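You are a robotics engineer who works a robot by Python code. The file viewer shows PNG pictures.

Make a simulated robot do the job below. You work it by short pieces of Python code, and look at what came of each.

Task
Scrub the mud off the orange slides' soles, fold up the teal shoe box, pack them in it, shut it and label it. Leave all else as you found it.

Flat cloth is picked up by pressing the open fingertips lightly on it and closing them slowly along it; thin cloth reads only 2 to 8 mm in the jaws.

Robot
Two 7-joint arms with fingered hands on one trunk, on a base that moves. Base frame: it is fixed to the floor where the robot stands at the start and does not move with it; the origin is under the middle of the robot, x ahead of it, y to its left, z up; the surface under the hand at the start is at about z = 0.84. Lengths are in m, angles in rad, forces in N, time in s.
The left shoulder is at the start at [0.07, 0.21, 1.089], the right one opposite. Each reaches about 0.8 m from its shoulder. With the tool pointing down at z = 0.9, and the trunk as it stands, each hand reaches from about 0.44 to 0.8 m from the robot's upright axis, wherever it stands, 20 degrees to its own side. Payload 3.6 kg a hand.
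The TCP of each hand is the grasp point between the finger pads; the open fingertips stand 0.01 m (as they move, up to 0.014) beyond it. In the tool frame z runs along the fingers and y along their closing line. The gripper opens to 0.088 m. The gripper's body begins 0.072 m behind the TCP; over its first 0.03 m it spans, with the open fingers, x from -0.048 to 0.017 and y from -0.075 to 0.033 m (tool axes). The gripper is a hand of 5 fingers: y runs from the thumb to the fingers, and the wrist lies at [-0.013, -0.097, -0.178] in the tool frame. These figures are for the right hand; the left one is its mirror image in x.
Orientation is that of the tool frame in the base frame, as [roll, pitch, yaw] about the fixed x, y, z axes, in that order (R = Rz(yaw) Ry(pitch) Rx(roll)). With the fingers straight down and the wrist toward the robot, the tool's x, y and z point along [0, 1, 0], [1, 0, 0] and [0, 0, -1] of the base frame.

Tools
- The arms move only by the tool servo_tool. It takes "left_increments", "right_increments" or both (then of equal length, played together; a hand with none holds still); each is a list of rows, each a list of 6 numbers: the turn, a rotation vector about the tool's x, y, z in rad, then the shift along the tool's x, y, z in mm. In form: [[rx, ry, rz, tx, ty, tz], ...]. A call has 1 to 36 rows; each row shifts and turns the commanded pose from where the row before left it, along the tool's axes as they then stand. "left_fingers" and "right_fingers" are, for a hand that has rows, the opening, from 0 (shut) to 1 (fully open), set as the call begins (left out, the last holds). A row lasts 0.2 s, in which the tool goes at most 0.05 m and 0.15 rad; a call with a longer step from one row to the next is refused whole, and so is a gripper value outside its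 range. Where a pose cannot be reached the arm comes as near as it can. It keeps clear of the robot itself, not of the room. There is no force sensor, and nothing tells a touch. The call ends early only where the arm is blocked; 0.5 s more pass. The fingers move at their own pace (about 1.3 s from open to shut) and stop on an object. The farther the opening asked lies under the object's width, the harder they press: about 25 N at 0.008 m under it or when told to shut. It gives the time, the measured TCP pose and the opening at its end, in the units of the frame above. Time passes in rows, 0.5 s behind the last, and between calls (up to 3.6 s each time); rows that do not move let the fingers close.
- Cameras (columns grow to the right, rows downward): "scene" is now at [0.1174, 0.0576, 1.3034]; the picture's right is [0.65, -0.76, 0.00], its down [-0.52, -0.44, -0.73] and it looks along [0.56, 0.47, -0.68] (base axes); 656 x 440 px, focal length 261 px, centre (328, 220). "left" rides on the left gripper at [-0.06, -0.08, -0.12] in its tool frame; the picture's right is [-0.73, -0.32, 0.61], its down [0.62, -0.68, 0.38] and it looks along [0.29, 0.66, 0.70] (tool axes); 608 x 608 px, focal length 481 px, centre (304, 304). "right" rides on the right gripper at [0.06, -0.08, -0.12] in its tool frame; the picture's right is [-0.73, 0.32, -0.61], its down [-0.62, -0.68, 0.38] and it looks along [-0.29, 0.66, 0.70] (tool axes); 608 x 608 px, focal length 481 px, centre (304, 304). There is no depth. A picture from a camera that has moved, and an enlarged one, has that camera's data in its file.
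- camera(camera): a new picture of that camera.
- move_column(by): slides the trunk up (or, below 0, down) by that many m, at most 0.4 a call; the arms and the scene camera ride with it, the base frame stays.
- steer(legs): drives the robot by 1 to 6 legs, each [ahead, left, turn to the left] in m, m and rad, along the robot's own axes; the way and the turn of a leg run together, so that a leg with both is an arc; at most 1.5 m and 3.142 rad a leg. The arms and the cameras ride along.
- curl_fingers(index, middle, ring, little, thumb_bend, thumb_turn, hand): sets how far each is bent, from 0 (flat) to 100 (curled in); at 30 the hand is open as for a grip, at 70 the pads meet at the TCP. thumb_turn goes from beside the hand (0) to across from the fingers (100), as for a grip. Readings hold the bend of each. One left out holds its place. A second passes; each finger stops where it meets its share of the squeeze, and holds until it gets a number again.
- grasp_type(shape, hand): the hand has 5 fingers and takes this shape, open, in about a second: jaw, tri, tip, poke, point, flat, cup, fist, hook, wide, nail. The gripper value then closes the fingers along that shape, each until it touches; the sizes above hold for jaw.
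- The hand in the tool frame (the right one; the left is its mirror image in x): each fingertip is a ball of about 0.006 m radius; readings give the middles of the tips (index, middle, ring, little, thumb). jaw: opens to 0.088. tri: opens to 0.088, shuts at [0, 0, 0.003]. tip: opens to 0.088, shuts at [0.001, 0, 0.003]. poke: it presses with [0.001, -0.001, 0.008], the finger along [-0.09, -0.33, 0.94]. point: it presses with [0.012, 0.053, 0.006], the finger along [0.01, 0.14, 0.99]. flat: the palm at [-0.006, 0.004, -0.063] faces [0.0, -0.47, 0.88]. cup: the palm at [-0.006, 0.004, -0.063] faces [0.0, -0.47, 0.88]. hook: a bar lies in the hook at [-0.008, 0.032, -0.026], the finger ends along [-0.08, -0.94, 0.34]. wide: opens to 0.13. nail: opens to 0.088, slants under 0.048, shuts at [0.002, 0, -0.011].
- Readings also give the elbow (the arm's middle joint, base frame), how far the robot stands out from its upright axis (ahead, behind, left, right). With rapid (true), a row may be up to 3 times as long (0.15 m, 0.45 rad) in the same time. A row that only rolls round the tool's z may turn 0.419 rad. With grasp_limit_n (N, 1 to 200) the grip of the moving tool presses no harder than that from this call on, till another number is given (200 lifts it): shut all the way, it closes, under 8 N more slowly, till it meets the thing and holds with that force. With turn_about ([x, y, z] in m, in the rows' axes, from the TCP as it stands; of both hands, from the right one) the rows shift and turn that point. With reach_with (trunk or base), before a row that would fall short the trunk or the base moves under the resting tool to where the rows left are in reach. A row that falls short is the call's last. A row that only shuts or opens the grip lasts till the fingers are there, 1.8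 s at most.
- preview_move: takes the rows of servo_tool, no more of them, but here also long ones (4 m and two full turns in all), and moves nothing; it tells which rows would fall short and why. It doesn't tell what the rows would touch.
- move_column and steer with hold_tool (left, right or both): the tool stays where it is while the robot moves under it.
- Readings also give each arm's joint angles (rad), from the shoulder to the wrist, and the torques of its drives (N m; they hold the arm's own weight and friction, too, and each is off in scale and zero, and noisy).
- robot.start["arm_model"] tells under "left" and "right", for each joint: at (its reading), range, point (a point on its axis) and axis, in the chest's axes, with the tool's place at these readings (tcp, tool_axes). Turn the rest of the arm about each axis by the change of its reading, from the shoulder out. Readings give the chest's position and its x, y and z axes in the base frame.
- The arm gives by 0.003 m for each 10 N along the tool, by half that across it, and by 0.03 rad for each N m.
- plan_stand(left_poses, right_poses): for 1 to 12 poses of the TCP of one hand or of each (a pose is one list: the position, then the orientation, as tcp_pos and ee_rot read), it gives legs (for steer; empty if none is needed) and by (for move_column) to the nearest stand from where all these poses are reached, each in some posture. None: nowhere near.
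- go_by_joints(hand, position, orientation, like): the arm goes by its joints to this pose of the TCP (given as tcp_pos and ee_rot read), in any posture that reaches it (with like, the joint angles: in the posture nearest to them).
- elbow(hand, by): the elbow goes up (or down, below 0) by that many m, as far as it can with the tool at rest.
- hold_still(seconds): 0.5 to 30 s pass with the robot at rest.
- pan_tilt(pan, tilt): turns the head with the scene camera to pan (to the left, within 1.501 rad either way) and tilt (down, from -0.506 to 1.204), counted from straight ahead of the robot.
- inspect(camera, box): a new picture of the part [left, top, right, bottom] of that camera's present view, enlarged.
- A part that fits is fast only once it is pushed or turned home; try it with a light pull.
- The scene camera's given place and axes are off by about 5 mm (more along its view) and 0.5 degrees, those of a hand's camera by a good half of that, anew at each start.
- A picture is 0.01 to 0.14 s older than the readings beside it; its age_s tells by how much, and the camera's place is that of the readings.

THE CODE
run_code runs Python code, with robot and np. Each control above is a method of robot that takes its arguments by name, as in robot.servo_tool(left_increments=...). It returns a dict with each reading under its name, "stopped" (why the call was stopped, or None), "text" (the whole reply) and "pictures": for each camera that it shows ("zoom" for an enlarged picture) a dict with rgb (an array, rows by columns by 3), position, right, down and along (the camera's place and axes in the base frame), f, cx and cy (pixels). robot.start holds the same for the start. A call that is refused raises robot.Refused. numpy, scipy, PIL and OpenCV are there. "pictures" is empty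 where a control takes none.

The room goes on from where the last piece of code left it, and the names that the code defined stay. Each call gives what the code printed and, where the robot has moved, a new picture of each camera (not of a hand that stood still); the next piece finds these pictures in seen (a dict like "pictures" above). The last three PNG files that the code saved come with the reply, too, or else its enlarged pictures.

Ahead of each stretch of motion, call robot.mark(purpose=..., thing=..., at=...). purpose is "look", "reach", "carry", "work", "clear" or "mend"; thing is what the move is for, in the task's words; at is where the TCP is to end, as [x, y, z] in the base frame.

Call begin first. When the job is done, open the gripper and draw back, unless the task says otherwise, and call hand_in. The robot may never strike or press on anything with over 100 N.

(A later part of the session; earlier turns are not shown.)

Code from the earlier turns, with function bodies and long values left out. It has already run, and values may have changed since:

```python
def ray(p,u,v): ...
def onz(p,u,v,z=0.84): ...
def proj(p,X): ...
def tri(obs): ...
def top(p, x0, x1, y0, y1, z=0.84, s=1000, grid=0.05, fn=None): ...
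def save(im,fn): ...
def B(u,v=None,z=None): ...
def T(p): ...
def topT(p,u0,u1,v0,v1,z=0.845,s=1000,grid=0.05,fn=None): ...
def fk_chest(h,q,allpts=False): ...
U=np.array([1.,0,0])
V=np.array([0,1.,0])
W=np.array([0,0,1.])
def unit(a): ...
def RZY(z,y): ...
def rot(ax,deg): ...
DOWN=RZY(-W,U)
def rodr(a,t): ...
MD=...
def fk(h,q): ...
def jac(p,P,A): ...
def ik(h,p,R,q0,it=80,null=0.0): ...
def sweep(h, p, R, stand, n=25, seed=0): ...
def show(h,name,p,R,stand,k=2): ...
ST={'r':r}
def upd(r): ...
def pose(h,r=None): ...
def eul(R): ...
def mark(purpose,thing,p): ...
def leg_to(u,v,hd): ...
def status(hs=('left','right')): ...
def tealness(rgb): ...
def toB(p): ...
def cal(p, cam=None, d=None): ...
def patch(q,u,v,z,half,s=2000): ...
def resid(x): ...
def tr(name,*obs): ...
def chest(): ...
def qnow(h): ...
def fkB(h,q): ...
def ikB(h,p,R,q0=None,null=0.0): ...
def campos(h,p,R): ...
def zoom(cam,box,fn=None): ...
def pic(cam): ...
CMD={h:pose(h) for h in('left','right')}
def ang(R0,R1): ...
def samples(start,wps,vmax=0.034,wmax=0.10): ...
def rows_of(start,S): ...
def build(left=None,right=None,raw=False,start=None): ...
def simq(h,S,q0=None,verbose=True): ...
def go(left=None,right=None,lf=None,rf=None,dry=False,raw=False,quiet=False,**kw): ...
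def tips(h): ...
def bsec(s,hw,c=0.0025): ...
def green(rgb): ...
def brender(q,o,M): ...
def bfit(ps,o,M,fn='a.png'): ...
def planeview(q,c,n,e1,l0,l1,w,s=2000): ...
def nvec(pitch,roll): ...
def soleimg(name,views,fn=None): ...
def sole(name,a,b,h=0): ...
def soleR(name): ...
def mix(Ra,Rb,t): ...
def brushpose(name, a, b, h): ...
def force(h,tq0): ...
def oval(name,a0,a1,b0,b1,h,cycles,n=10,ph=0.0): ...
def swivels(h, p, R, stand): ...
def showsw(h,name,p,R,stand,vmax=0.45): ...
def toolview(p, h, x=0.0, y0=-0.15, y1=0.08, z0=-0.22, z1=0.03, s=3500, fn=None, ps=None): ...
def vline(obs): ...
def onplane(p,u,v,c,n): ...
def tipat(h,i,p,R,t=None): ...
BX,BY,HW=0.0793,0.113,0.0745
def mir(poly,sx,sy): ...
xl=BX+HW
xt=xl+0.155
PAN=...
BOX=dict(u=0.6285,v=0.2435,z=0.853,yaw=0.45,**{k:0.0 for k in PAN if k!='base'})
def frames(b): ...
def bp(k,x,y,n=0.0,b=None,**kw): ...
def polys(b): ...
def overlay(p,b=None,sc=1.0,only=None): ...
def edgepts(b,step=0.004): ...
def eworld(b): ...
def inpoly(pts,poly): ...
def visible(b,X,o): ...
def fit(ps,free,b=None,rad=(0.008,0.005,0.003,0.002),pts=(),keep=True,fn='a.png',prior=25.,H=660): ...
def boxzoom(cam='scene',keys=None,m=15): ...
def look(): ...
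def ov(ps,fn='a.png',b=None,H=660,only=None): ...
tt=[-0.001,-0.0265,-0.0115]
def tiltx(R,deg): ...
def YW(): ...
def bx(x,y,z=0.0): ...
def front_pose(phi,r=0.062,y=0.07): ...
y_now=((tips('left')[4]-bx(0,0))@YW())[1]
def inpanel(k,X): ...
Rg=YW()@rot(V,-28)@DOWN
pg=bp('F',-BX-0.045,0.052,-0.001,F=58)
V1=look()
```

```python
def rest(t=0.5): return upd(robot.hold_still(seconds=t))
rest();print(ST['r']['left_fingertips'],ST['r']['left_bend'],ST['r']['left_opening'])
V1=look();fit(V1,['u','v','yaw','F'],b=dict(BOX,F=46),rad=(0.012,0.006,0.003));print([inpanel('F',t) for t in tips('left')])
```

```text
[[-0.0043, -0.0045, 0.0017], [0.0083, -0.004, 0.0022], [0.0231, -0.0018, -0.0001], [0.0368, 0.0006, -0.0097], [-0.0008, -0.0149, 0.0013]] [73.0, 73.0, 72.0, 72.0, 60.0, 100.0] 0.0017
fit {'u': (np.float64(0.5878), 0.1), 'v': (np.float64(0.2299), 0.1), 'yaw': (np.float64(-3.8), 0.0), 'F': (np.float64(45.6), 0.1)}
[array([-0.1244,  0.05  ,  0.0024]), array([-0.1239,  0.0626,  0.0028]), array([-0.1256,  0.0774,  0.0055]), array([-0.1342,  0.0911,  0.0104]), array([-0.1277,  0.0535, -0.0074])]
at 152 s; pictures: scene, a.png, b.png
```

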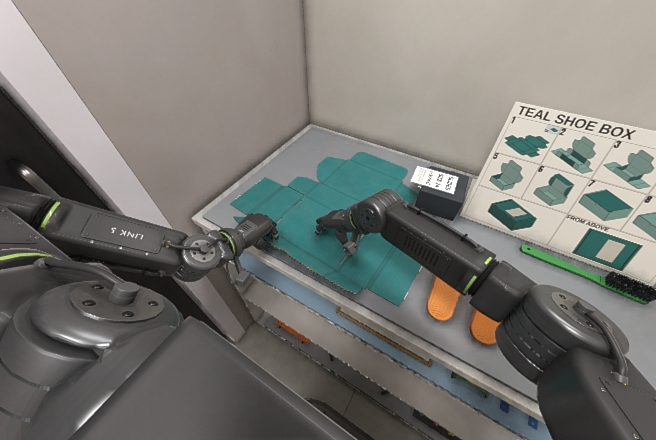

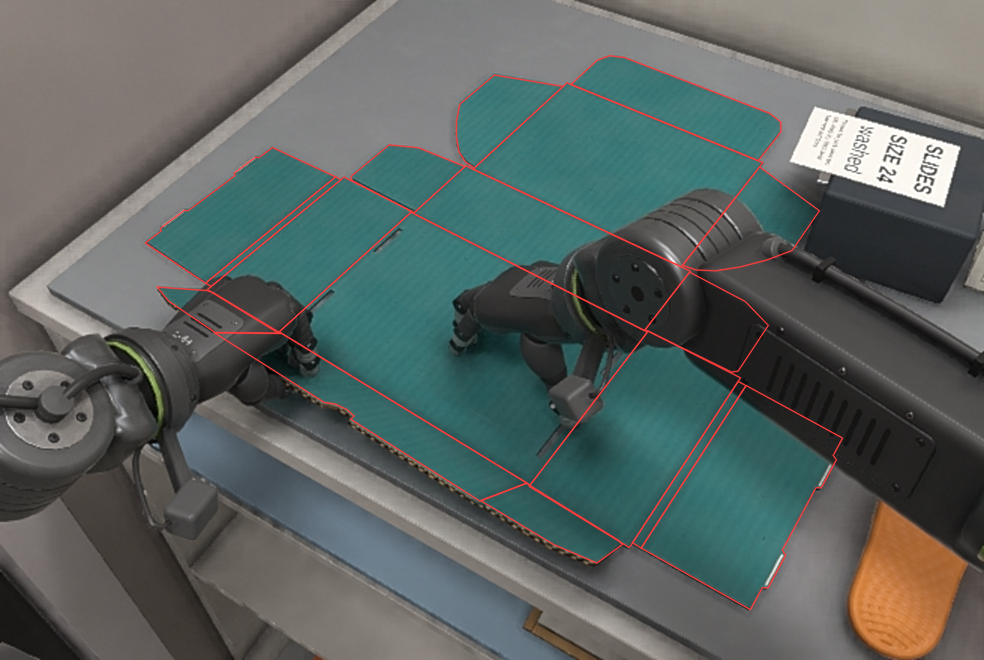

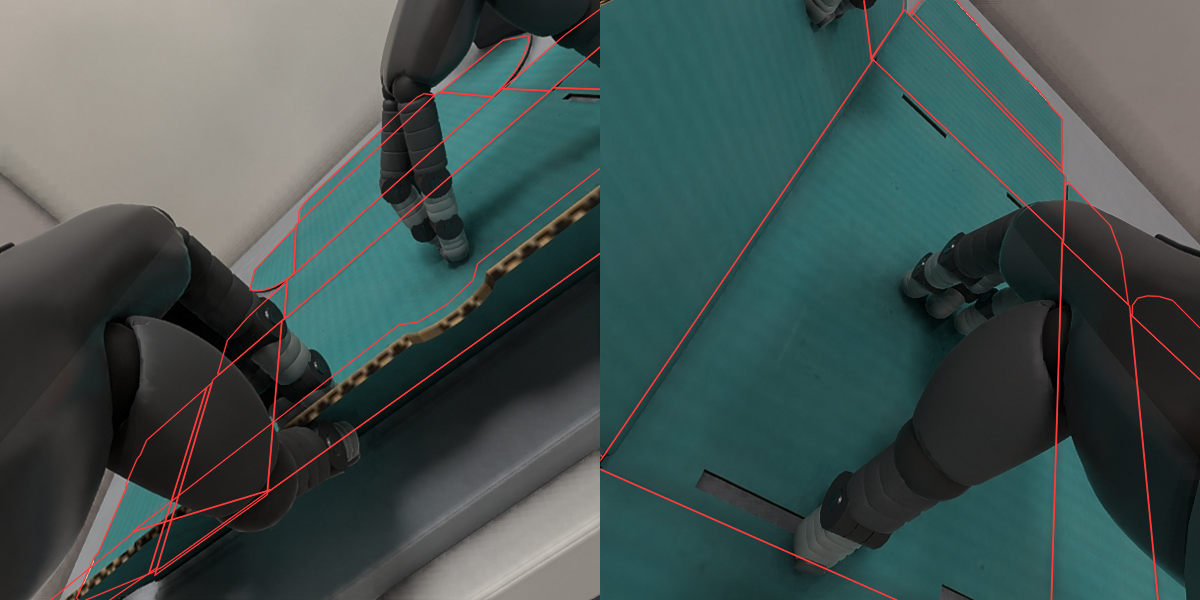

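```python
def simstand(h,S,st,q0):
    Rs=rot(W,st[3]);c=np.array(st[:3]);q=np.array(q0);lo,hi=MD[h]['rng'].T;out=[]
    for p,R in S:
        q,e,P=ik(h,(p-c)@Rs,Rs.T@R,q);out.append((e,min((q-lo).min(),(hi-q).min()),q,P@Rs.T+c))
    return out
def rep(name,out):
    E=np.array([o[3][3] for o in out]);print(name,'err %.4f margin %.2f'%(max(o[0] for o in out),min(o[1] for o in out)),'q',np.round(out[-1][2],2),'elbow v %.2f..%.2f z %.2f..%.2f'%(E[:,1].min(),E[:,1].max(),E[:,2].min(),E[:,2].max()));return out[-1][2]
PINCH=np.array([0.002,-0.0095,0.002])
B1=dict(BOX,u=0.53,v=0.24,yaw=0.0)
def swing(al,b=B1,Fc=None,r=0.046,y=0.056):
    Fc=np.interp(al,[0,40,90],[45,25,12]) if Fc is None else Fc
    c=bp('base',BX,y,b=b);Ra=rot(rot(W,b['yaw'])@V,al);X=c+Ra@(bp('F',-BX-r,y,-0.002,b=b,F=Fc)-c)
    R=rot(W,b['yaw'])@rot(V,-np.interp(al,[0,40,90],[28,18,0]))@DOWN;return X-R@PINCH,R
RPR=rot(V,8)@rot(U,18)@rot(W,90)@DOWN;pPR=bp('Bk',BX+0.058,-0.085,0.008,b=B1)
print(RPR[:,2],campos('right',pPR,RPR))
for st in((0.103,-0.061,1.188,20),(0.103,-0.04,1.188,20),(0.103,-0.04,1.23,20)):
    print(st)
    ql=simstand('left',[CMD['left']],st,qnow('left'))[-1][2];qr=simstand('right',[CMD['right']],st,qnow('right'))[-1][2]
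    rep('L',simstand('left',samples(CMD['left'],[swing(0)])+[swing(a) for a in range(0,91,8)],st,ql))
    o=simstand('right',samples(CMD['right'],[(pPR,RPR)]),st,qr);rep('R',o);print(o[-1][3][[3,5]])
```

```text
[-0.1324  0.309  -0.9418] [0.6203 0.0418 0.9589]
(0.103, -0.061, 1.188, 20)
L err 0.0000 margin 0.08 q [ 1.44  0.75 -1.23  1.63  1.17 -1.25  0.52] elbow v 0.42..0.46 z 1.12..1.17
R err 0.0001 margin 0.61 q [ 1.05  0.32 -1.22  0.99  1.9  -0.81 -0.94] elbow v -0.23..-0.21 z 1.05..1.07
[[ 0.5134 -0.2125  1.0488]
 [ 0.6992  0.0079  0.9981]]
(0.103, -0.04, 1.188, 20)
L err 0.0000 margin 0.04 q [ 1.45  0.72 -1.25  1.66  1.15 -1.26  0.58] elbow v 0.43..0.48 z 1.11..1.17
R err 0.0001 margin 0.61 q [ 1.05  0.39 -1.23  1.06  1.93 -0.8  -0.93] elbow v -0.23..-0.21 z 1.05..1.07
[[ 0.5147 -0.2135  1.0492]
 [ 0.6992  0.0079  0.9981]]
(0.103, -0.04, 1.23, 20)
L err 0.0000 margin 0.11 q [ 1.42  0.74 -1.34  1.67  1.1  -1.16  0.62] elbow v 0.44..0.48 z 1.13..1.20
R err 0.0001 margin 0.62 q [ 0.99  0.33 -1.22  0.92  1.98 -0.79 -1.08] elbow v -0.22..-0.20 z 1.07..1.10
[[ 0.5052 -0.1974  1.0749]
 [ 0.6991  0.0079  0.9981]]
at 152 s; pictures: none, as the robot has not moved
```

```python
mark('work','teal shoe box',pose('left')[0])
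upd(robot.steer(legs=[[0.0,0.0,float(np.radians(20))]],hold_tool='both'))
upd(robot.pan_tilt(pan=0.22,tilt=0.85))
status()
for h in CMD: print(h,pose(h)[0]-CMD[h][0],np.degrees(ang(pose(h)[1],CMD[h][1])))
V1=look();fit(V1,['u','v','yaw','F'],rad=(0.008,0.005,0.003));
```

```text
t 158.0 base [ 0.1001 -0.062 ] 20.0 chest [ 0.1035 -0.0602  1.1877] out [0.577, 0.267, 0.562, 0.354]
left p [0.4848 0.2908 0.8933] z [ 0.477 -0.031 -0.878] y [ 0.876 -0.058  0.478] open 0.0001 q [0.901, 1.276, -1.51, 2.197, -0.26, -0.555, 1.538] el [0.084 0.46  1.114] tq [4.24, 5.49, 4.02, 2.76, -0.04, -0.12, 0.03] bend [73.0, 74.0, 72.0, 72.0, 60.0, 100.0]
right p [0.5624 0.1729 0.864 ] z [ 0.005  0.025 -1.   ] y [0.152 0.988 0.026] open 0.0783 q [1.162, 0.36, -1.492, 1.56, 1.077, -0.833, 0.176] el [ 0.525 -0.218  1.072] tq [12.28, -1.76, 3.88, 1.88, 0.11, 0.24, 0.02] bend [31.0, 31.0, 30.0, 31.0, 38.0, 97.0]
left [-0.0029  0.0015  0.0017] 0.572236563559352
right [-0.0008  0.0013  0.0025] 0.6449478285495965
fit {'u': (np.float64(0.5848), 0.1), 'v': (np.float64(0.2331), 0.1), 'yaw': (np.float64(-3.1), 0.0), 'F': (np.float64(47.6), 0.1)}
at 160 s; pictures: scene, right, a.png, b.png
```

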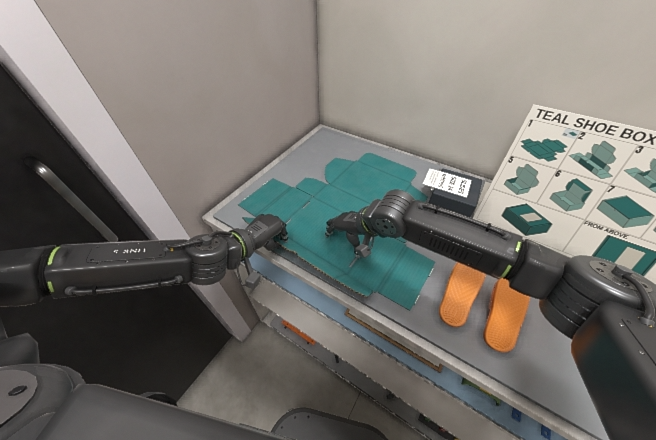

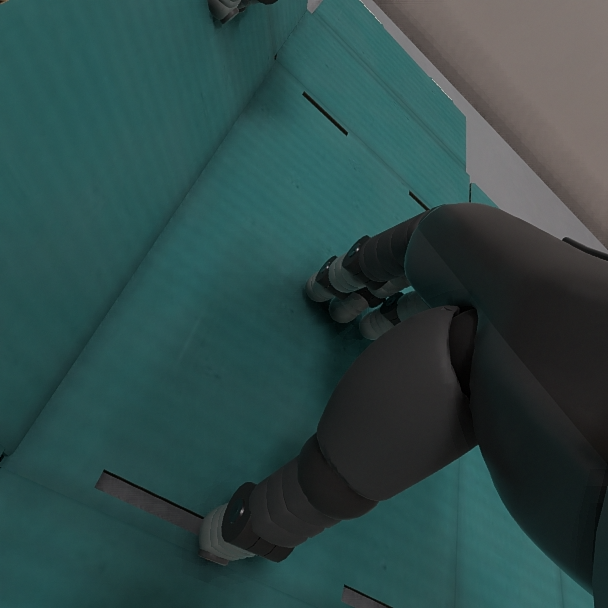

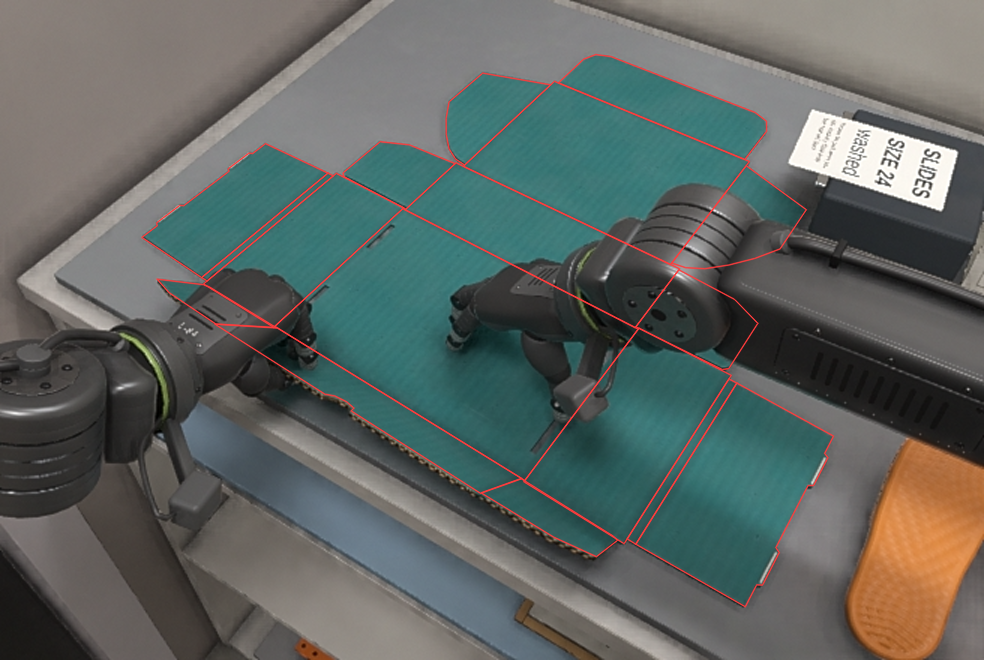

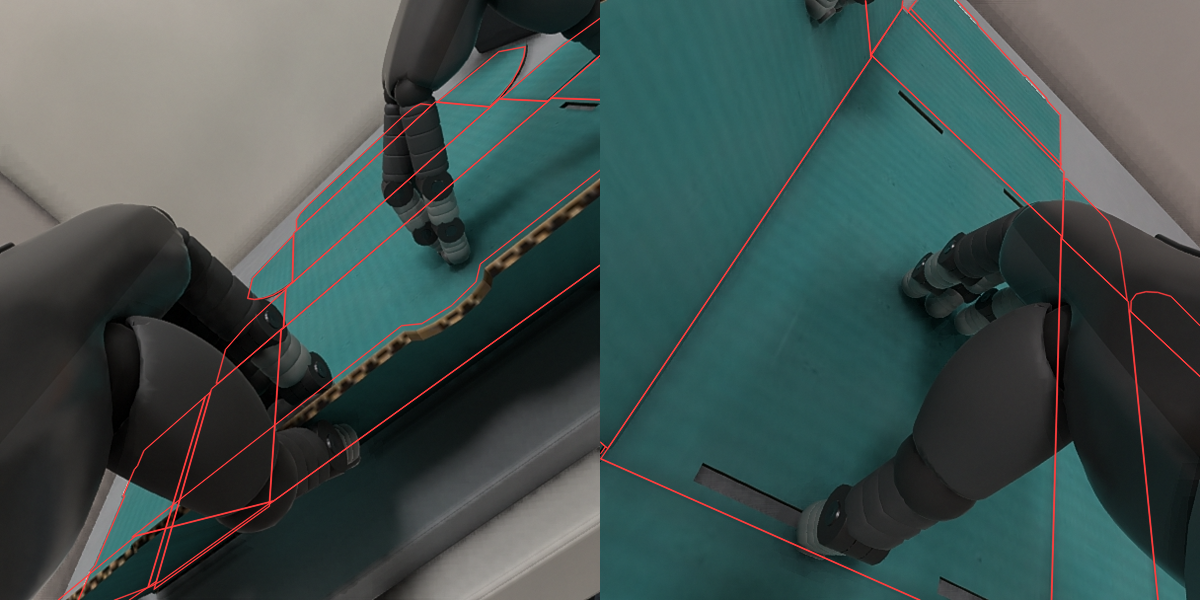

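```python
pr,Rr=CMD['right']
p_,R_=swing(0)
LW=[(None,None,1),(p_+[0.002,0,0.001],R_,6)]
RW=[(pr+[0.003,0,0.018],Rr,2),(pPR+[0,0,0.018],RPR,6)]
go(left=LW,right=RW,dry=True)
mark('work','teal shoe box',p_)
go(left=LW,right=RW,rf=0.05)
V1=look();fit(V1,['u','v','yaw','F'],b=dict(B1,F=46),rad=(0.015,0.008,0.005,0.003));print([inpanel('F',t) for t in tips('left')],ST['r']['right_fingertips'])
```

```text
left 8 rows, max 14.5 0.016
 sim left err 0.0001 margin 0.17 q [ 0.78  1.42 -1.52  2.35 -0.44 -0.65  1.69] elbow v 0.46..0.46 zmin 1.11
right 8 rows, max 23.4 0.083
 sim right err 0.0001 margin 0.55 q [ 1.07  0.34 -1.19  1.04  1.86 -0.83 -0.87] elbow v -0.23..-0.22 zmin 1.05
every row is in reach
left t 164.1 at [0.4221 0.2955 0.894 ] dev mm [-4.1  1.5  1.7] deg [ 0.3 -0.8 -0.3] open 0.0001 q [0.747, 1.442, -1.497, 2.363, -0.49, -0.644, 1.712] el [0.04 0.45 1.14] tq [2.83, 6.85, 3.08, 2.88, 0.06, -0.15, 0.01]
right t 164.1 at [0.6668 0.1572 0.8802] dev mm [-0.5  2.2  0.2] deg [0.4 0.  0.2] open 0.0043 q [1.052, 0.335, -1.154, 1.047, 1.833, -0.845, -0.871] el [ 0.52 -0.22  1.05] tq [14.31, -1.1, 4.21, 2.86, 0.52, 0.27, 0.0]
fit {'u': (np.float64(0.5272), 0.1), 'v': (np.float64(0.2485), 0.1), 'yaw': (np.float64(2.7), 0.0), 'F': (np.float64(47.3), 0.1)}
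[array([-0.1256,  0.0478,  0.003 ]), array([-0.126 ,  0.0611,  0.0041]), array([-0.1245,  0.075 ,  0.0091]), array([-0.1328,  0.0887,  0.0143]), array([-0.1263,  0.0526, -0.0064])] [[0.0046, 0.0083, 0.0025], [-0.0089, 0.0097, 0.0047], [-0.0236, 0.0094, -0.0003], [-0.0361, 0.01, -0.0103], [-0.0003, -0.0092, 0.0011]]
at 164 s; pictures: scene, right, left, a.png, b.png
```

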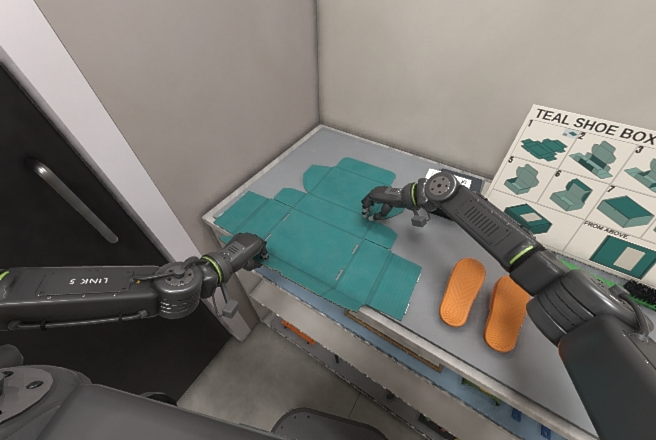

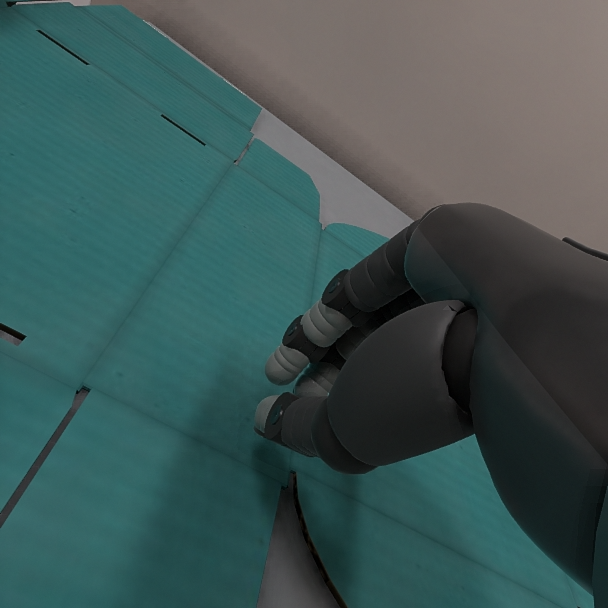

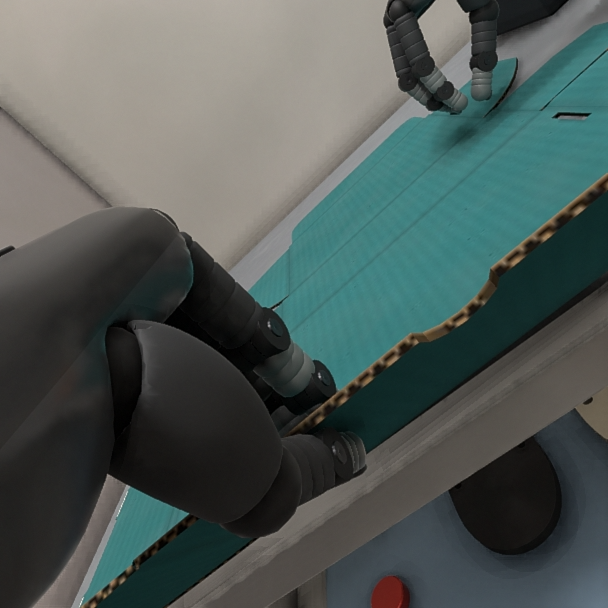

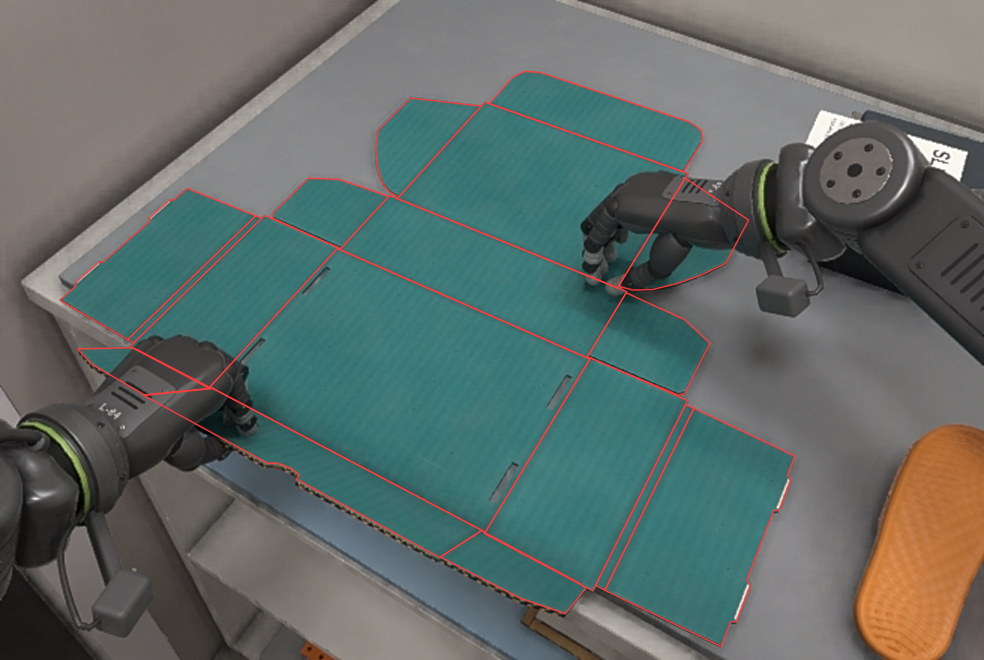

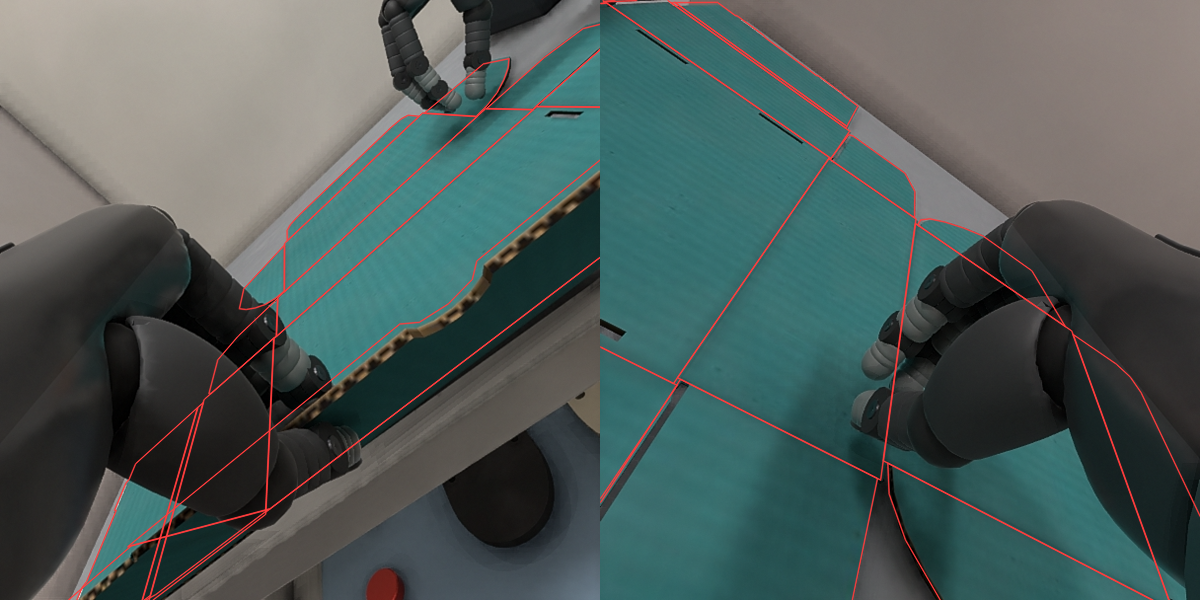

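```python
B1=dict(BOX)
pPR=bp('Bk',BX+0.056,-0.086,0.0075)+[0,-0.002,0]
RPR=YW()@rot(V,6)@rot(U,18)@rot(W,88)@DOWN
def sw(a):
    p,R=swing(a,b=B1,r=0.0465,y=0.053);return p+[0.003,-0.001,-0.001],R
go(right=[(pPR,RPR,3)])
S=[sw(a) for a in(2,6,12,19,27,35,43,51,59,66,72,76,78)]
go(left=S,raw=True,dry=True)
go(left=S,raw=True)
print(ST['r']['left_fingertips'],force('right',[14.31,-1.1,4.21,2.86,0.52,0.27,0.0]))
V1=(zoom('scene',[200,100,480,330],'a.png'),pic('left'),pic('right'))
```

```text
right t 165.3 at [0.6667 0.1672 0.8654] dev mm [0.2 0.3 3.9] deg [0.3 0.2 0.4] open 0.0048 q [1.04, 0.279, -1.145, 0.967, 1.827, -0.843, -0.941] el [ 0.51 -0.2   1.04] tq [11.4, -2.36, 1.19, 2.15, -0.15, 0.04, -0.03]
left 13 rows, max 26.7 0.05
 sim left err 0.0002 margin 0.07 q [ 1.46  0.9  -1.3   1.83  1.12 -1.18  0.66] elbow v 0.44..0.46 zmin 1.14
every row is in reach
left t 168.6 at [0.5768 0.3016 1.0612] dev mm [-7.2  0.5  3.8] deg [ 0.  -0.2 -0.1] open 0.0001 q [1.454, 0.918, -1.278, 1.876, 1.121, -1.201, 0.677] el [0.22 0.44 1.17] tq [8.5, 0.39, 6.14, 1.02, -0.28, 1.33, 0.18]
[[-0.0051, -0.0049, 0.001], [0.0091, -0.0053, 0.0008], [0.0231, -0.0018, -0.0001], [0.036, 0.0005, -0.0113], [0.0001, -0.0162, 0.0023]] [ 0.1838  3.1271 11.1921]
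at 169 s; pictures: scene, right, left, a.png
```

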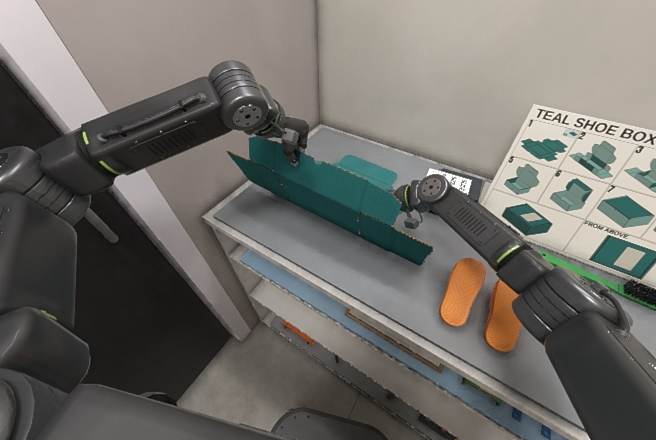

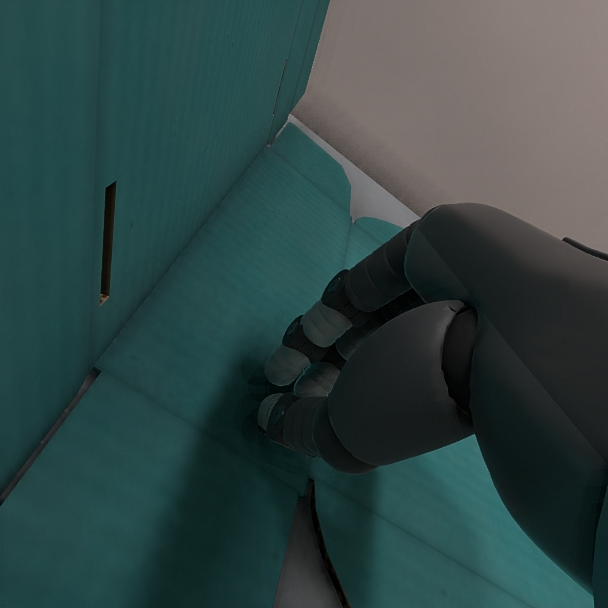

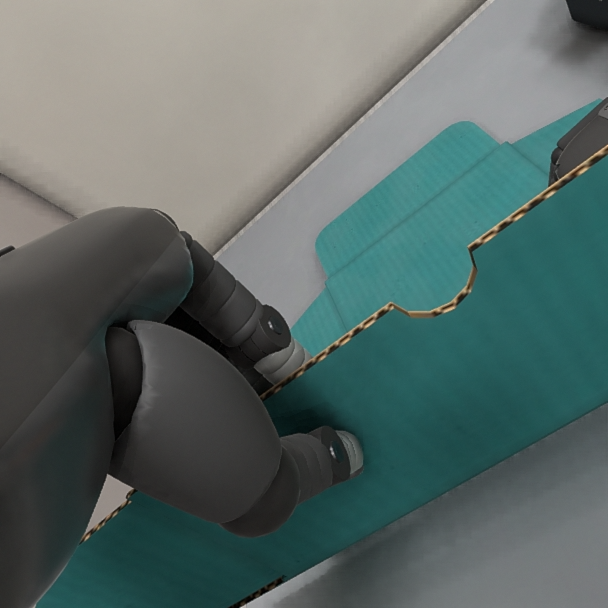

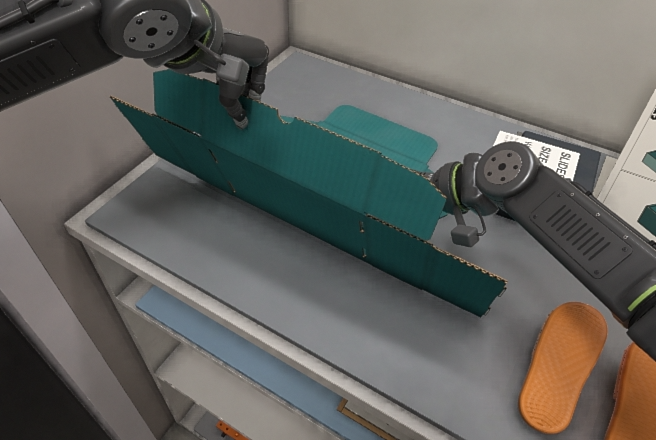

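```python
BOX['pit']=0.0;BOX['rol']=0.0
def frames(b):
    Ry=rot(W,b['yaw']);Rp=rodr(V,np.radians(b.get('pit',0)))@rodr(U,np.radians(b.get('rol',0)));h=np.array([BX,0,0])
    Fm={'base':(Ry@Rp,np.array([b['u'],b['v'],b['z']])+Ry@(h-Rp@h))}
    for k,(par,hp,od,poly) in PAN.items():
        if par is None: continue
        R,t=Fm[par];hp3=np.array([*hp,0.]);Rk=rodr(np.array([od[1],-od[0],0.]),np.radians(b[k]));Fm[k]=(R@Rk,t+R@(hp3-Rk@hp3))
    return Fm
fit(V1,['u','v','yaw','pit','Bk','F'],b=dict(BOX,pit=76,Bk=76,F=18),rad=(0.012,0.008,0.005,0.003));
pr,Rr=pose('right');print('cam',inpanel('base',campos('right',pr,Rr)),'wrist',inpanel('base',fkB('right',qnow('right'))[2][5]),'elbow',inpanel('base',fkB('right',qnow('right'))[2][3]))
```

```text
fit {'u': (np.float64(0.5313), 0.1), 'v': (np.float64(0.2604), 0.1), 'yaw': (np.float64(0.3), 0.0), 'pit': (np.float64(69.8), 0.0), 'Bk': (np.float64(70.1), 0.1), 'F': (np.float64(40.5), 0.3)}
cam [-0.0215 -0.2047  0.0439] wrist [-0.0335 -0.2403  0.1328] elbow [-0.1353 -0.4608 -0.0305]
at 169 s; pictures: a.png, b.png
```

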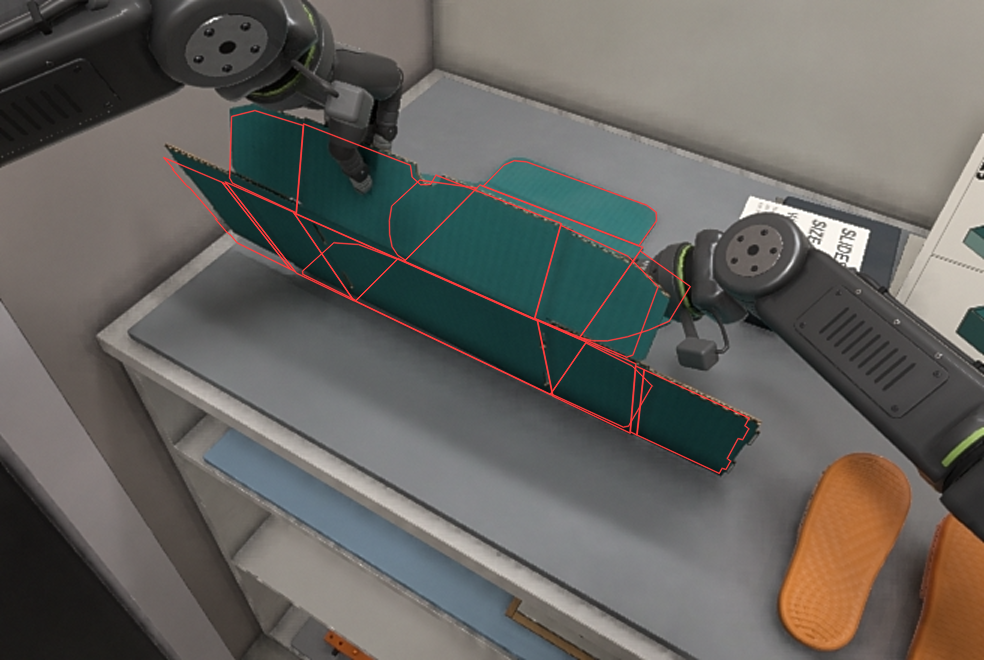

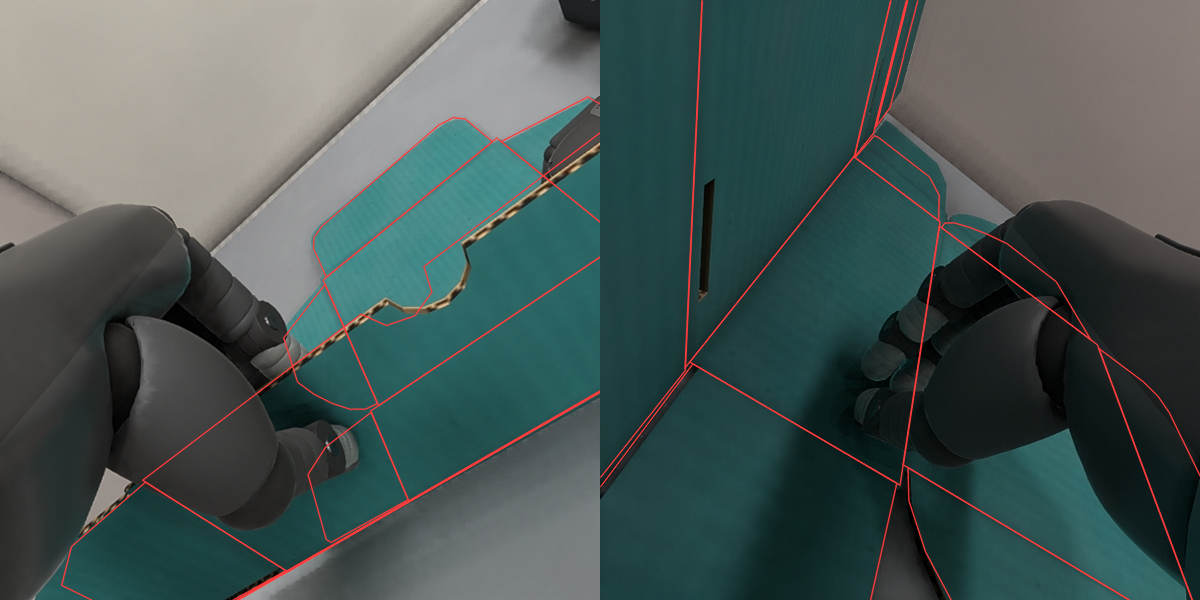

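```python
fit(V1,['u','v','z','yaw','pit','Bk','lid','F','oL','oR','rol'],b=dict(BOX,v=0.253,pit=74,Bk=74,F=28),rad=(0.008,0.005,0.003),pts=[(V1[0],np.array([111,97]),'iL',(-0.0738,0.2677)),(V1[0],np.array([505,281]),'iR',(-0.0738,-0.2677)),(V1[1],np.array([391,304]),'F',(-xl,0.011)),(V1[1],np.array([470,247]),'F',(-xl,-0.011)),(V1[2],np.array([95,367]),'base',(BX,-0.111)),(V1[2],np.array([268,145]),'base',(BX,0.111)),(V1[1],np.array([503,141]),'lid',(xt,-0.1025))]);
print([inpanel('F',t) for t in tips('left')],force('left',[8.5,1.5,5.5,1.5,-0.2,0.6,0.05]))
```

```text
fit {'u': (np.float64(0.5316), 0.1), 'v': (np.float64(0.2497), 0.2), 'z': (np.float64(0.8593), 0.1), 'yaw': (np.float64(6.8), 0.1), 'pit': (np.float64(69.3), 0.0), 'Bk': (np.float64(69.3), 0.2), 'lid': (np.float64(-0.7), 0.2), 'F': (np.float64(35.3), 0.3), 'oL': (np.float64(0.7), 0.1), 'oR': (np.float64(0.7), 0.1), 'rol': (np.float64(6.6), 0.1)}
[array([-0.1327,  0.0457,  0.0048]), array([-0.132 ,  0.0599,  0.0041]), array([-0.1334,  0.074 ,  0.0068]), array([-0.1441,  0.0874,  0.005 ]), array([-0.1275,  0.0504, -0.0055])] [-4.2357  1.4741  0.3842]
at 169 s; pictures: a.png, b.png
```

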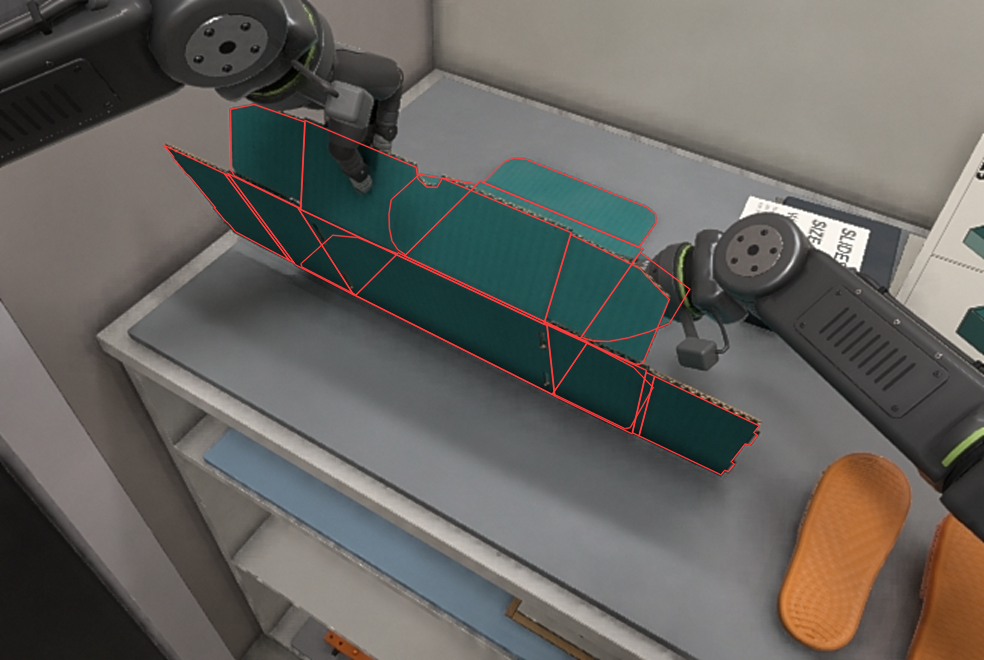

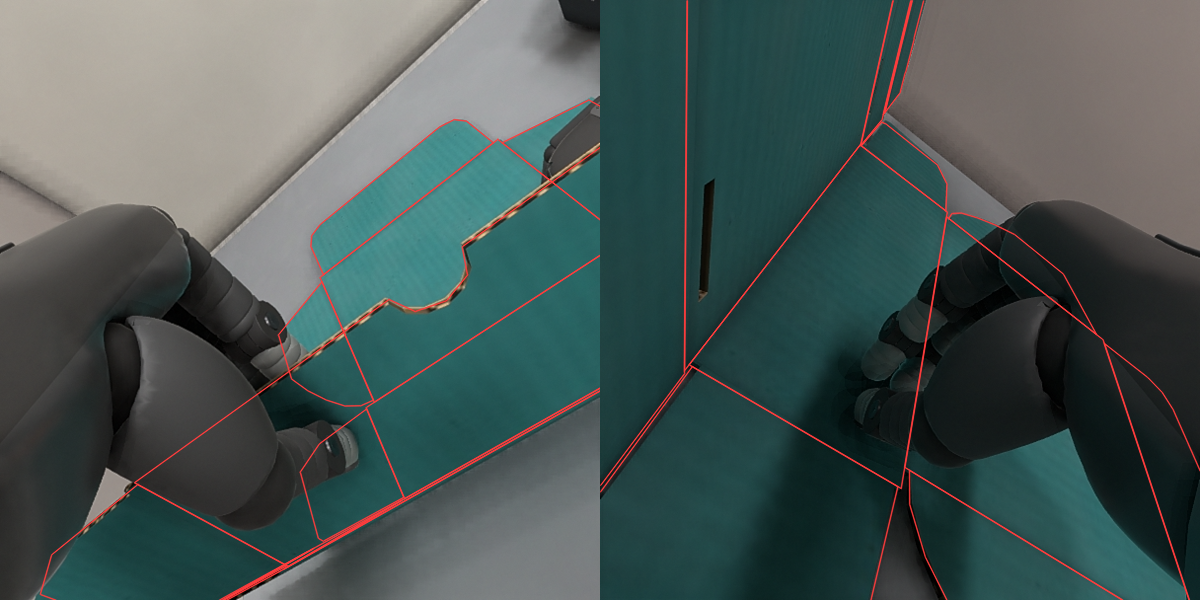

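```python
B2=dict(B1,u=0.531,v=0.251,yaw=0.8,pit=0,rol=0)
def sw2(al,Fc,tl):
    c=bp('base',BX,0.053,b=B2);Ra=rot(rot(W,B2['yaw'])@V,al);X=c+Ra@(bp('F',-BX-0.05,0.053,-0.001,b=B2,F=Fc)-c)
    R=rot(W,2.7)@rot(V,-tl)@DOWN;return X-R@PINCH+[0.006,0,0],R
RPR2=rot(V,9)@RPR
LW=[(*sw2(88,30,-4),5)]
print(LW[0][0],CMD['left'][0])
go(left=LW,right=[(pPR+[0.002,0,0],RPR2,3)],dry=True)
```

```text
[0.6423 0.3038 1.0585] [0.584  0.3011 1.0574]
left 5 rows, max 15.6 0.039
 sim left err 0.0000 margin 0.14 q [ 1.52  0.65 -1.31  1.43  1.24 -1.28  0.47] elbow v 0.40..0.44 zmin 1.17
right 5 rows, max 0.9 0.069
 sim right err 0.0000 margin 0.43 q [ 1.06  0.18 -1.1   0.73  1.93 -0.98 -1.  ] elbow v -0.19..-0.17 zmin 1.04
every row is in reach
at 169 s; pictures: scene
```

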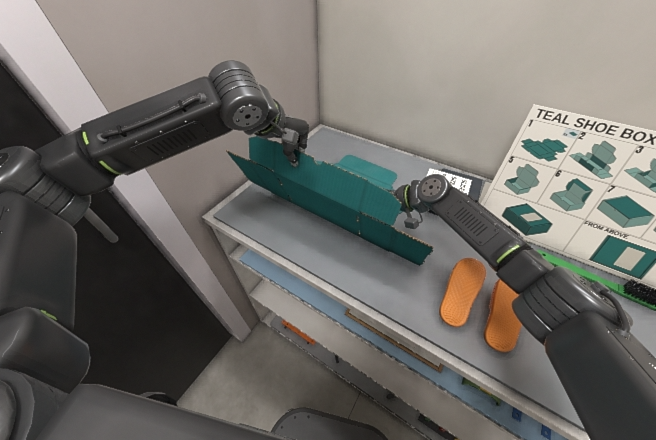

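```python
go(left=LW,right=[(pPR+[0.002,0,0],RPR2,3)])
V1=(zoom('scene',[200,100,480,330]),pic('left'),pic('right'))
fit(V1,['u','v','z','yaw','pit','Bk','F','rol'],b=dict(BOX,pit=87,Bk=87,F=32,yaw=2,rol=2,z=0.856,lid=0,oL=0,oR=0),rad=(0.012,0.008,0.005,0.003));
print([inpanel('F',t) for t in tips('left')])
```

```text
left t 170.2 at [0.6364 0.3045 1.0615] dev mm [-5.9  0.7  3. ] deg [-0.   0.  -0.3] open 0.0001 q [1.553, 0.679, -1.363, 1.468, 1.271, -1.251, 0.494] el [0.28 0.41 1.19] tq [10.02, -0.35, 6.02, 1.57, -0.1, 1.29, 0.17]
right t 170.2 at [0.6685 0.1701 0.8688] dev mm [0.1 3.2 7.3] deg [ 0.7 -0.3  0.3] open 0.0049 q [1.063, 0.187, -1.087, 0.745, 1.929, -0.981, -1.004] el [ 0.51 -0.17  1.05] tq [8.12, 0.48, -1.09, 0.56, -1.14, -0.45, -0.14]
fit {'u': (np.float64(0.5444), 0.7), 'v': (np.float64(0.219), 1.1), 'z': (np.float64(0.8552), 0.1), 'yaw': (np.float64(30.9), 0.9), 'pit': (np.float64(87.4), 0.1), 'Bk': (np.float64(87.5), 0.1), 'F': (np.float64(25.9), 0.3), 'rol': (np.float64(31.0), 0.9)}
[array([-0.1318,  0.0444,  0.0046]), array([-0.1312,  0.0586,  0.0038]), array([-0.1327,  0.0727,  0.0063]), array([-0.1425,  0.0869,  0.0054]), array([-0.1265,  0.0491, -0.0057])]
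at 170 s; pictures: scene, right, left, a.png, b.png
```

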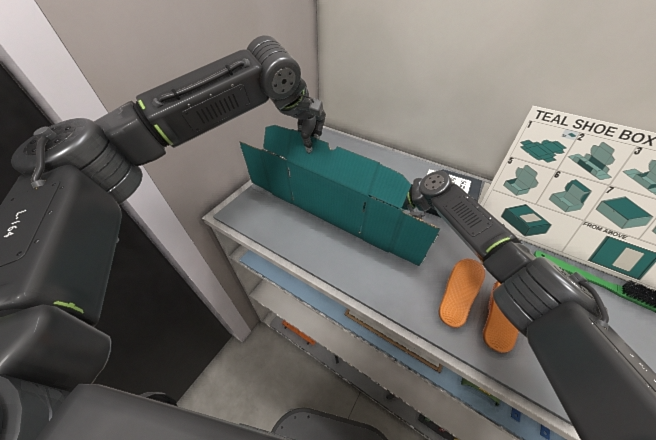

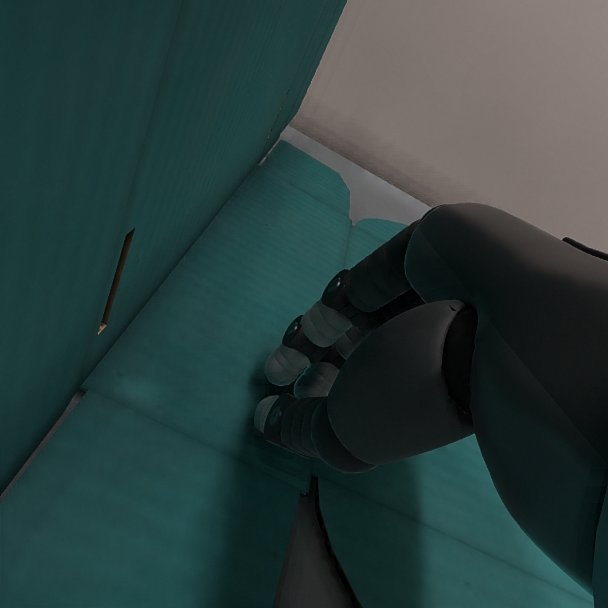

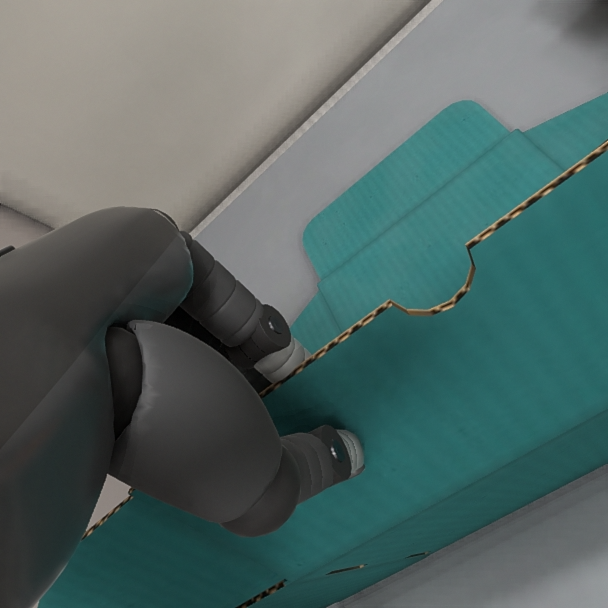

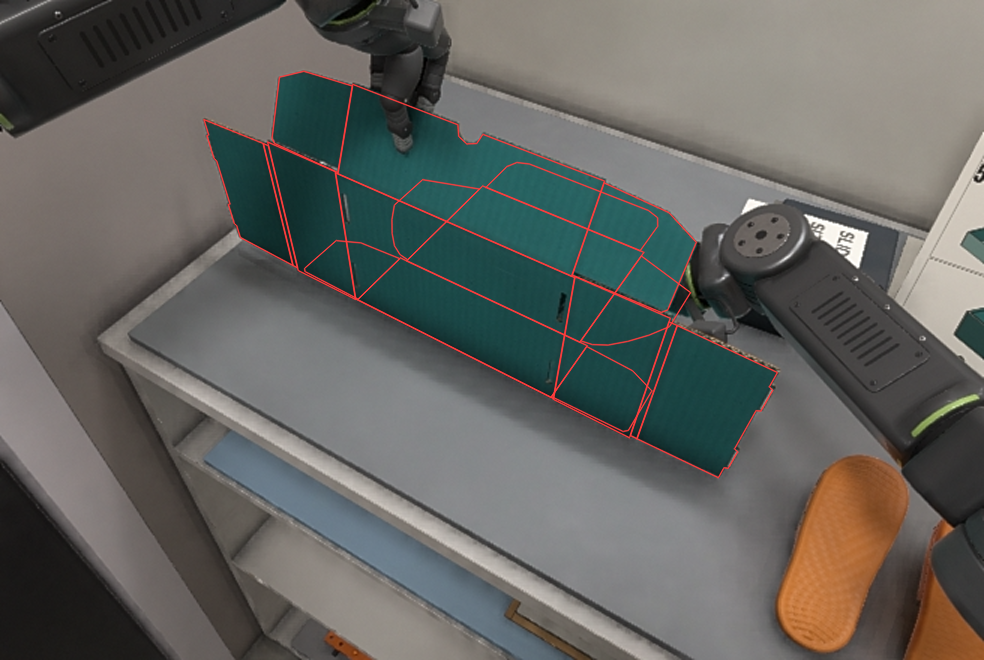

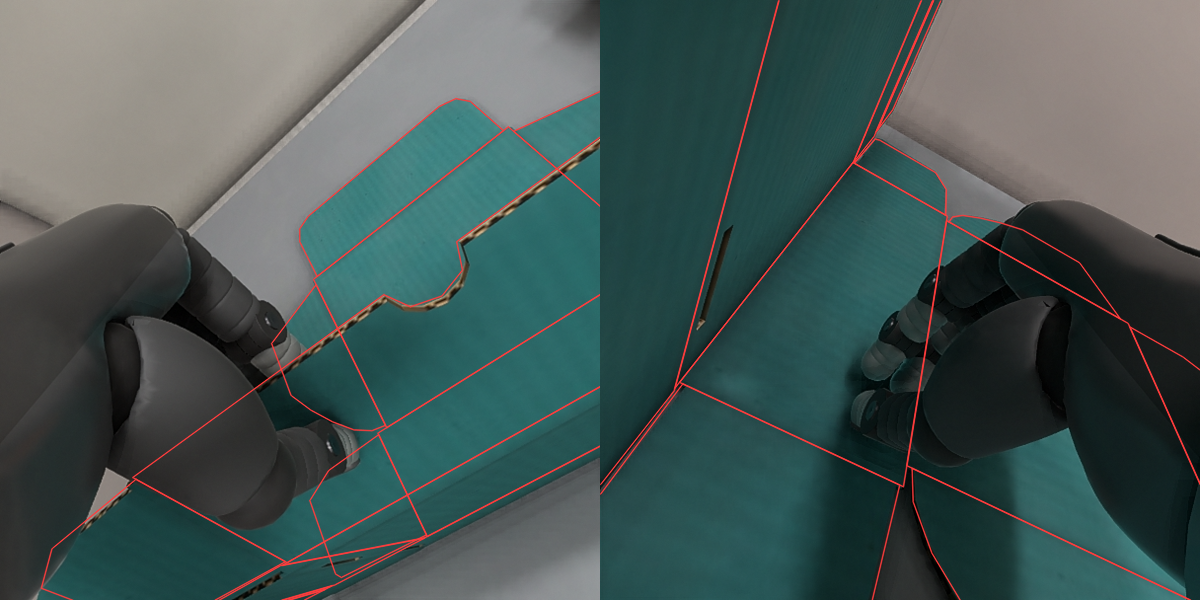

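```python
B2=dict(B2,u=0.532,v=0.248,yaw=0.5,F=0)
def sw3(al):
    Fc=np.interp(al,[0,40,88],[46,32,30]);tl=np.interp(al,[0,40,88],[28,16,-4]);c=bp('base',BX,0.051,b=B2);Ra=rot(rot(W,B2['yaw'])@V,al);X=c+Ra@(bp('F',-BX-0.049,0.051,-0.001,b=B2,F=Fc)-c)
    R=rot(W,np.interp(al,[0,88],[0.5,2.7]))@rot(V,-tl)@DOWN;return X-R@PINCH+[0.005,0,-0.002],R
SL=[sw3(a) for a in(85,79,71,63,55,47,39,31,23,15,8,3,0)]
SR=samples(CMD['right'],[(pPR+[0,0,0.003],RPR,4),(pPR+[0,0,0.005],RPR,1),(pPR+[-0.005,-0.005,0.06],RPR,4),([0.60,0.175,0.93],rot(W,80)@DOWN,4)])
go(left=SL,right=SR,raw=True,dry=True)
go(left=SL,right=SR,raw=True)
BOX.update(B2);V1=look()
fit(V1,['u','v','yaw','Bk','F','lid','tuck'],b=dict(BOX,Bk=25,F=46,lid=-8,z=0.854),rad=(0.025,0.015,0.008,0.005,0.003));
```

```text
left 13 rows, max 28.1 0.058
 sim left err 0.0001 margin 0.11 q [ 0.78  1.4  -1.51  2.33 -0.43 -0.65  1.68] elbow v 0.41..0.47 zmin 1.14
right 13 rows, max 20.7 0.126
 sim right err 0.0002 margin 0.46 q [ 1.33  0.34 -1.49  1.47  1.29 -0.91  0.09] elbow v -0.23..-0.18 zmin 1.05
every row is in reach
left t 173.9 at [0.4265 0.2977 0.8947] dev mm [-3.4  1.7  1.9] deg [ 0.  -0.6  0. ] open 0.0001 q [0.784, 1.431, -1.51, 2.361, -0.443, -0.658, 1.689] el [0.04 0.46 1.14] tq [2.49, 5.54, 2.67, 3.19, 0.21, 0.36, 0.07]
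right t 173.9 at [0.5992 0.1774 0.9303] dev mm [-0.8  2.4  0.3] deg [ 0.4 -0.2  0.4] open 0.0036 q [1.354, 0.349, -1.508, 1.485, 1.307, -0.888, 0.098] el [ 0.54 -0.21  1.12] tq [14.15, -1.69, 5.13, 1.07, -0.03, 0.49, 0.08]
fit {'u': (np.float64(0.5353), 0.2), 'v': (np.float64(0.2695), 0.2), 'yaw': (np.float64(12.5), 0.1), 'Bk': (np.float64(27.1), 0.2), 'F': (np.float64(53.3), 0.2), 'lid': (np.float64(-2.9), 0.3), 'tuck': (np.float64(-23.5), 0.7)}
at 174 s; pictures: scene, right, left, a.png, b.png
```

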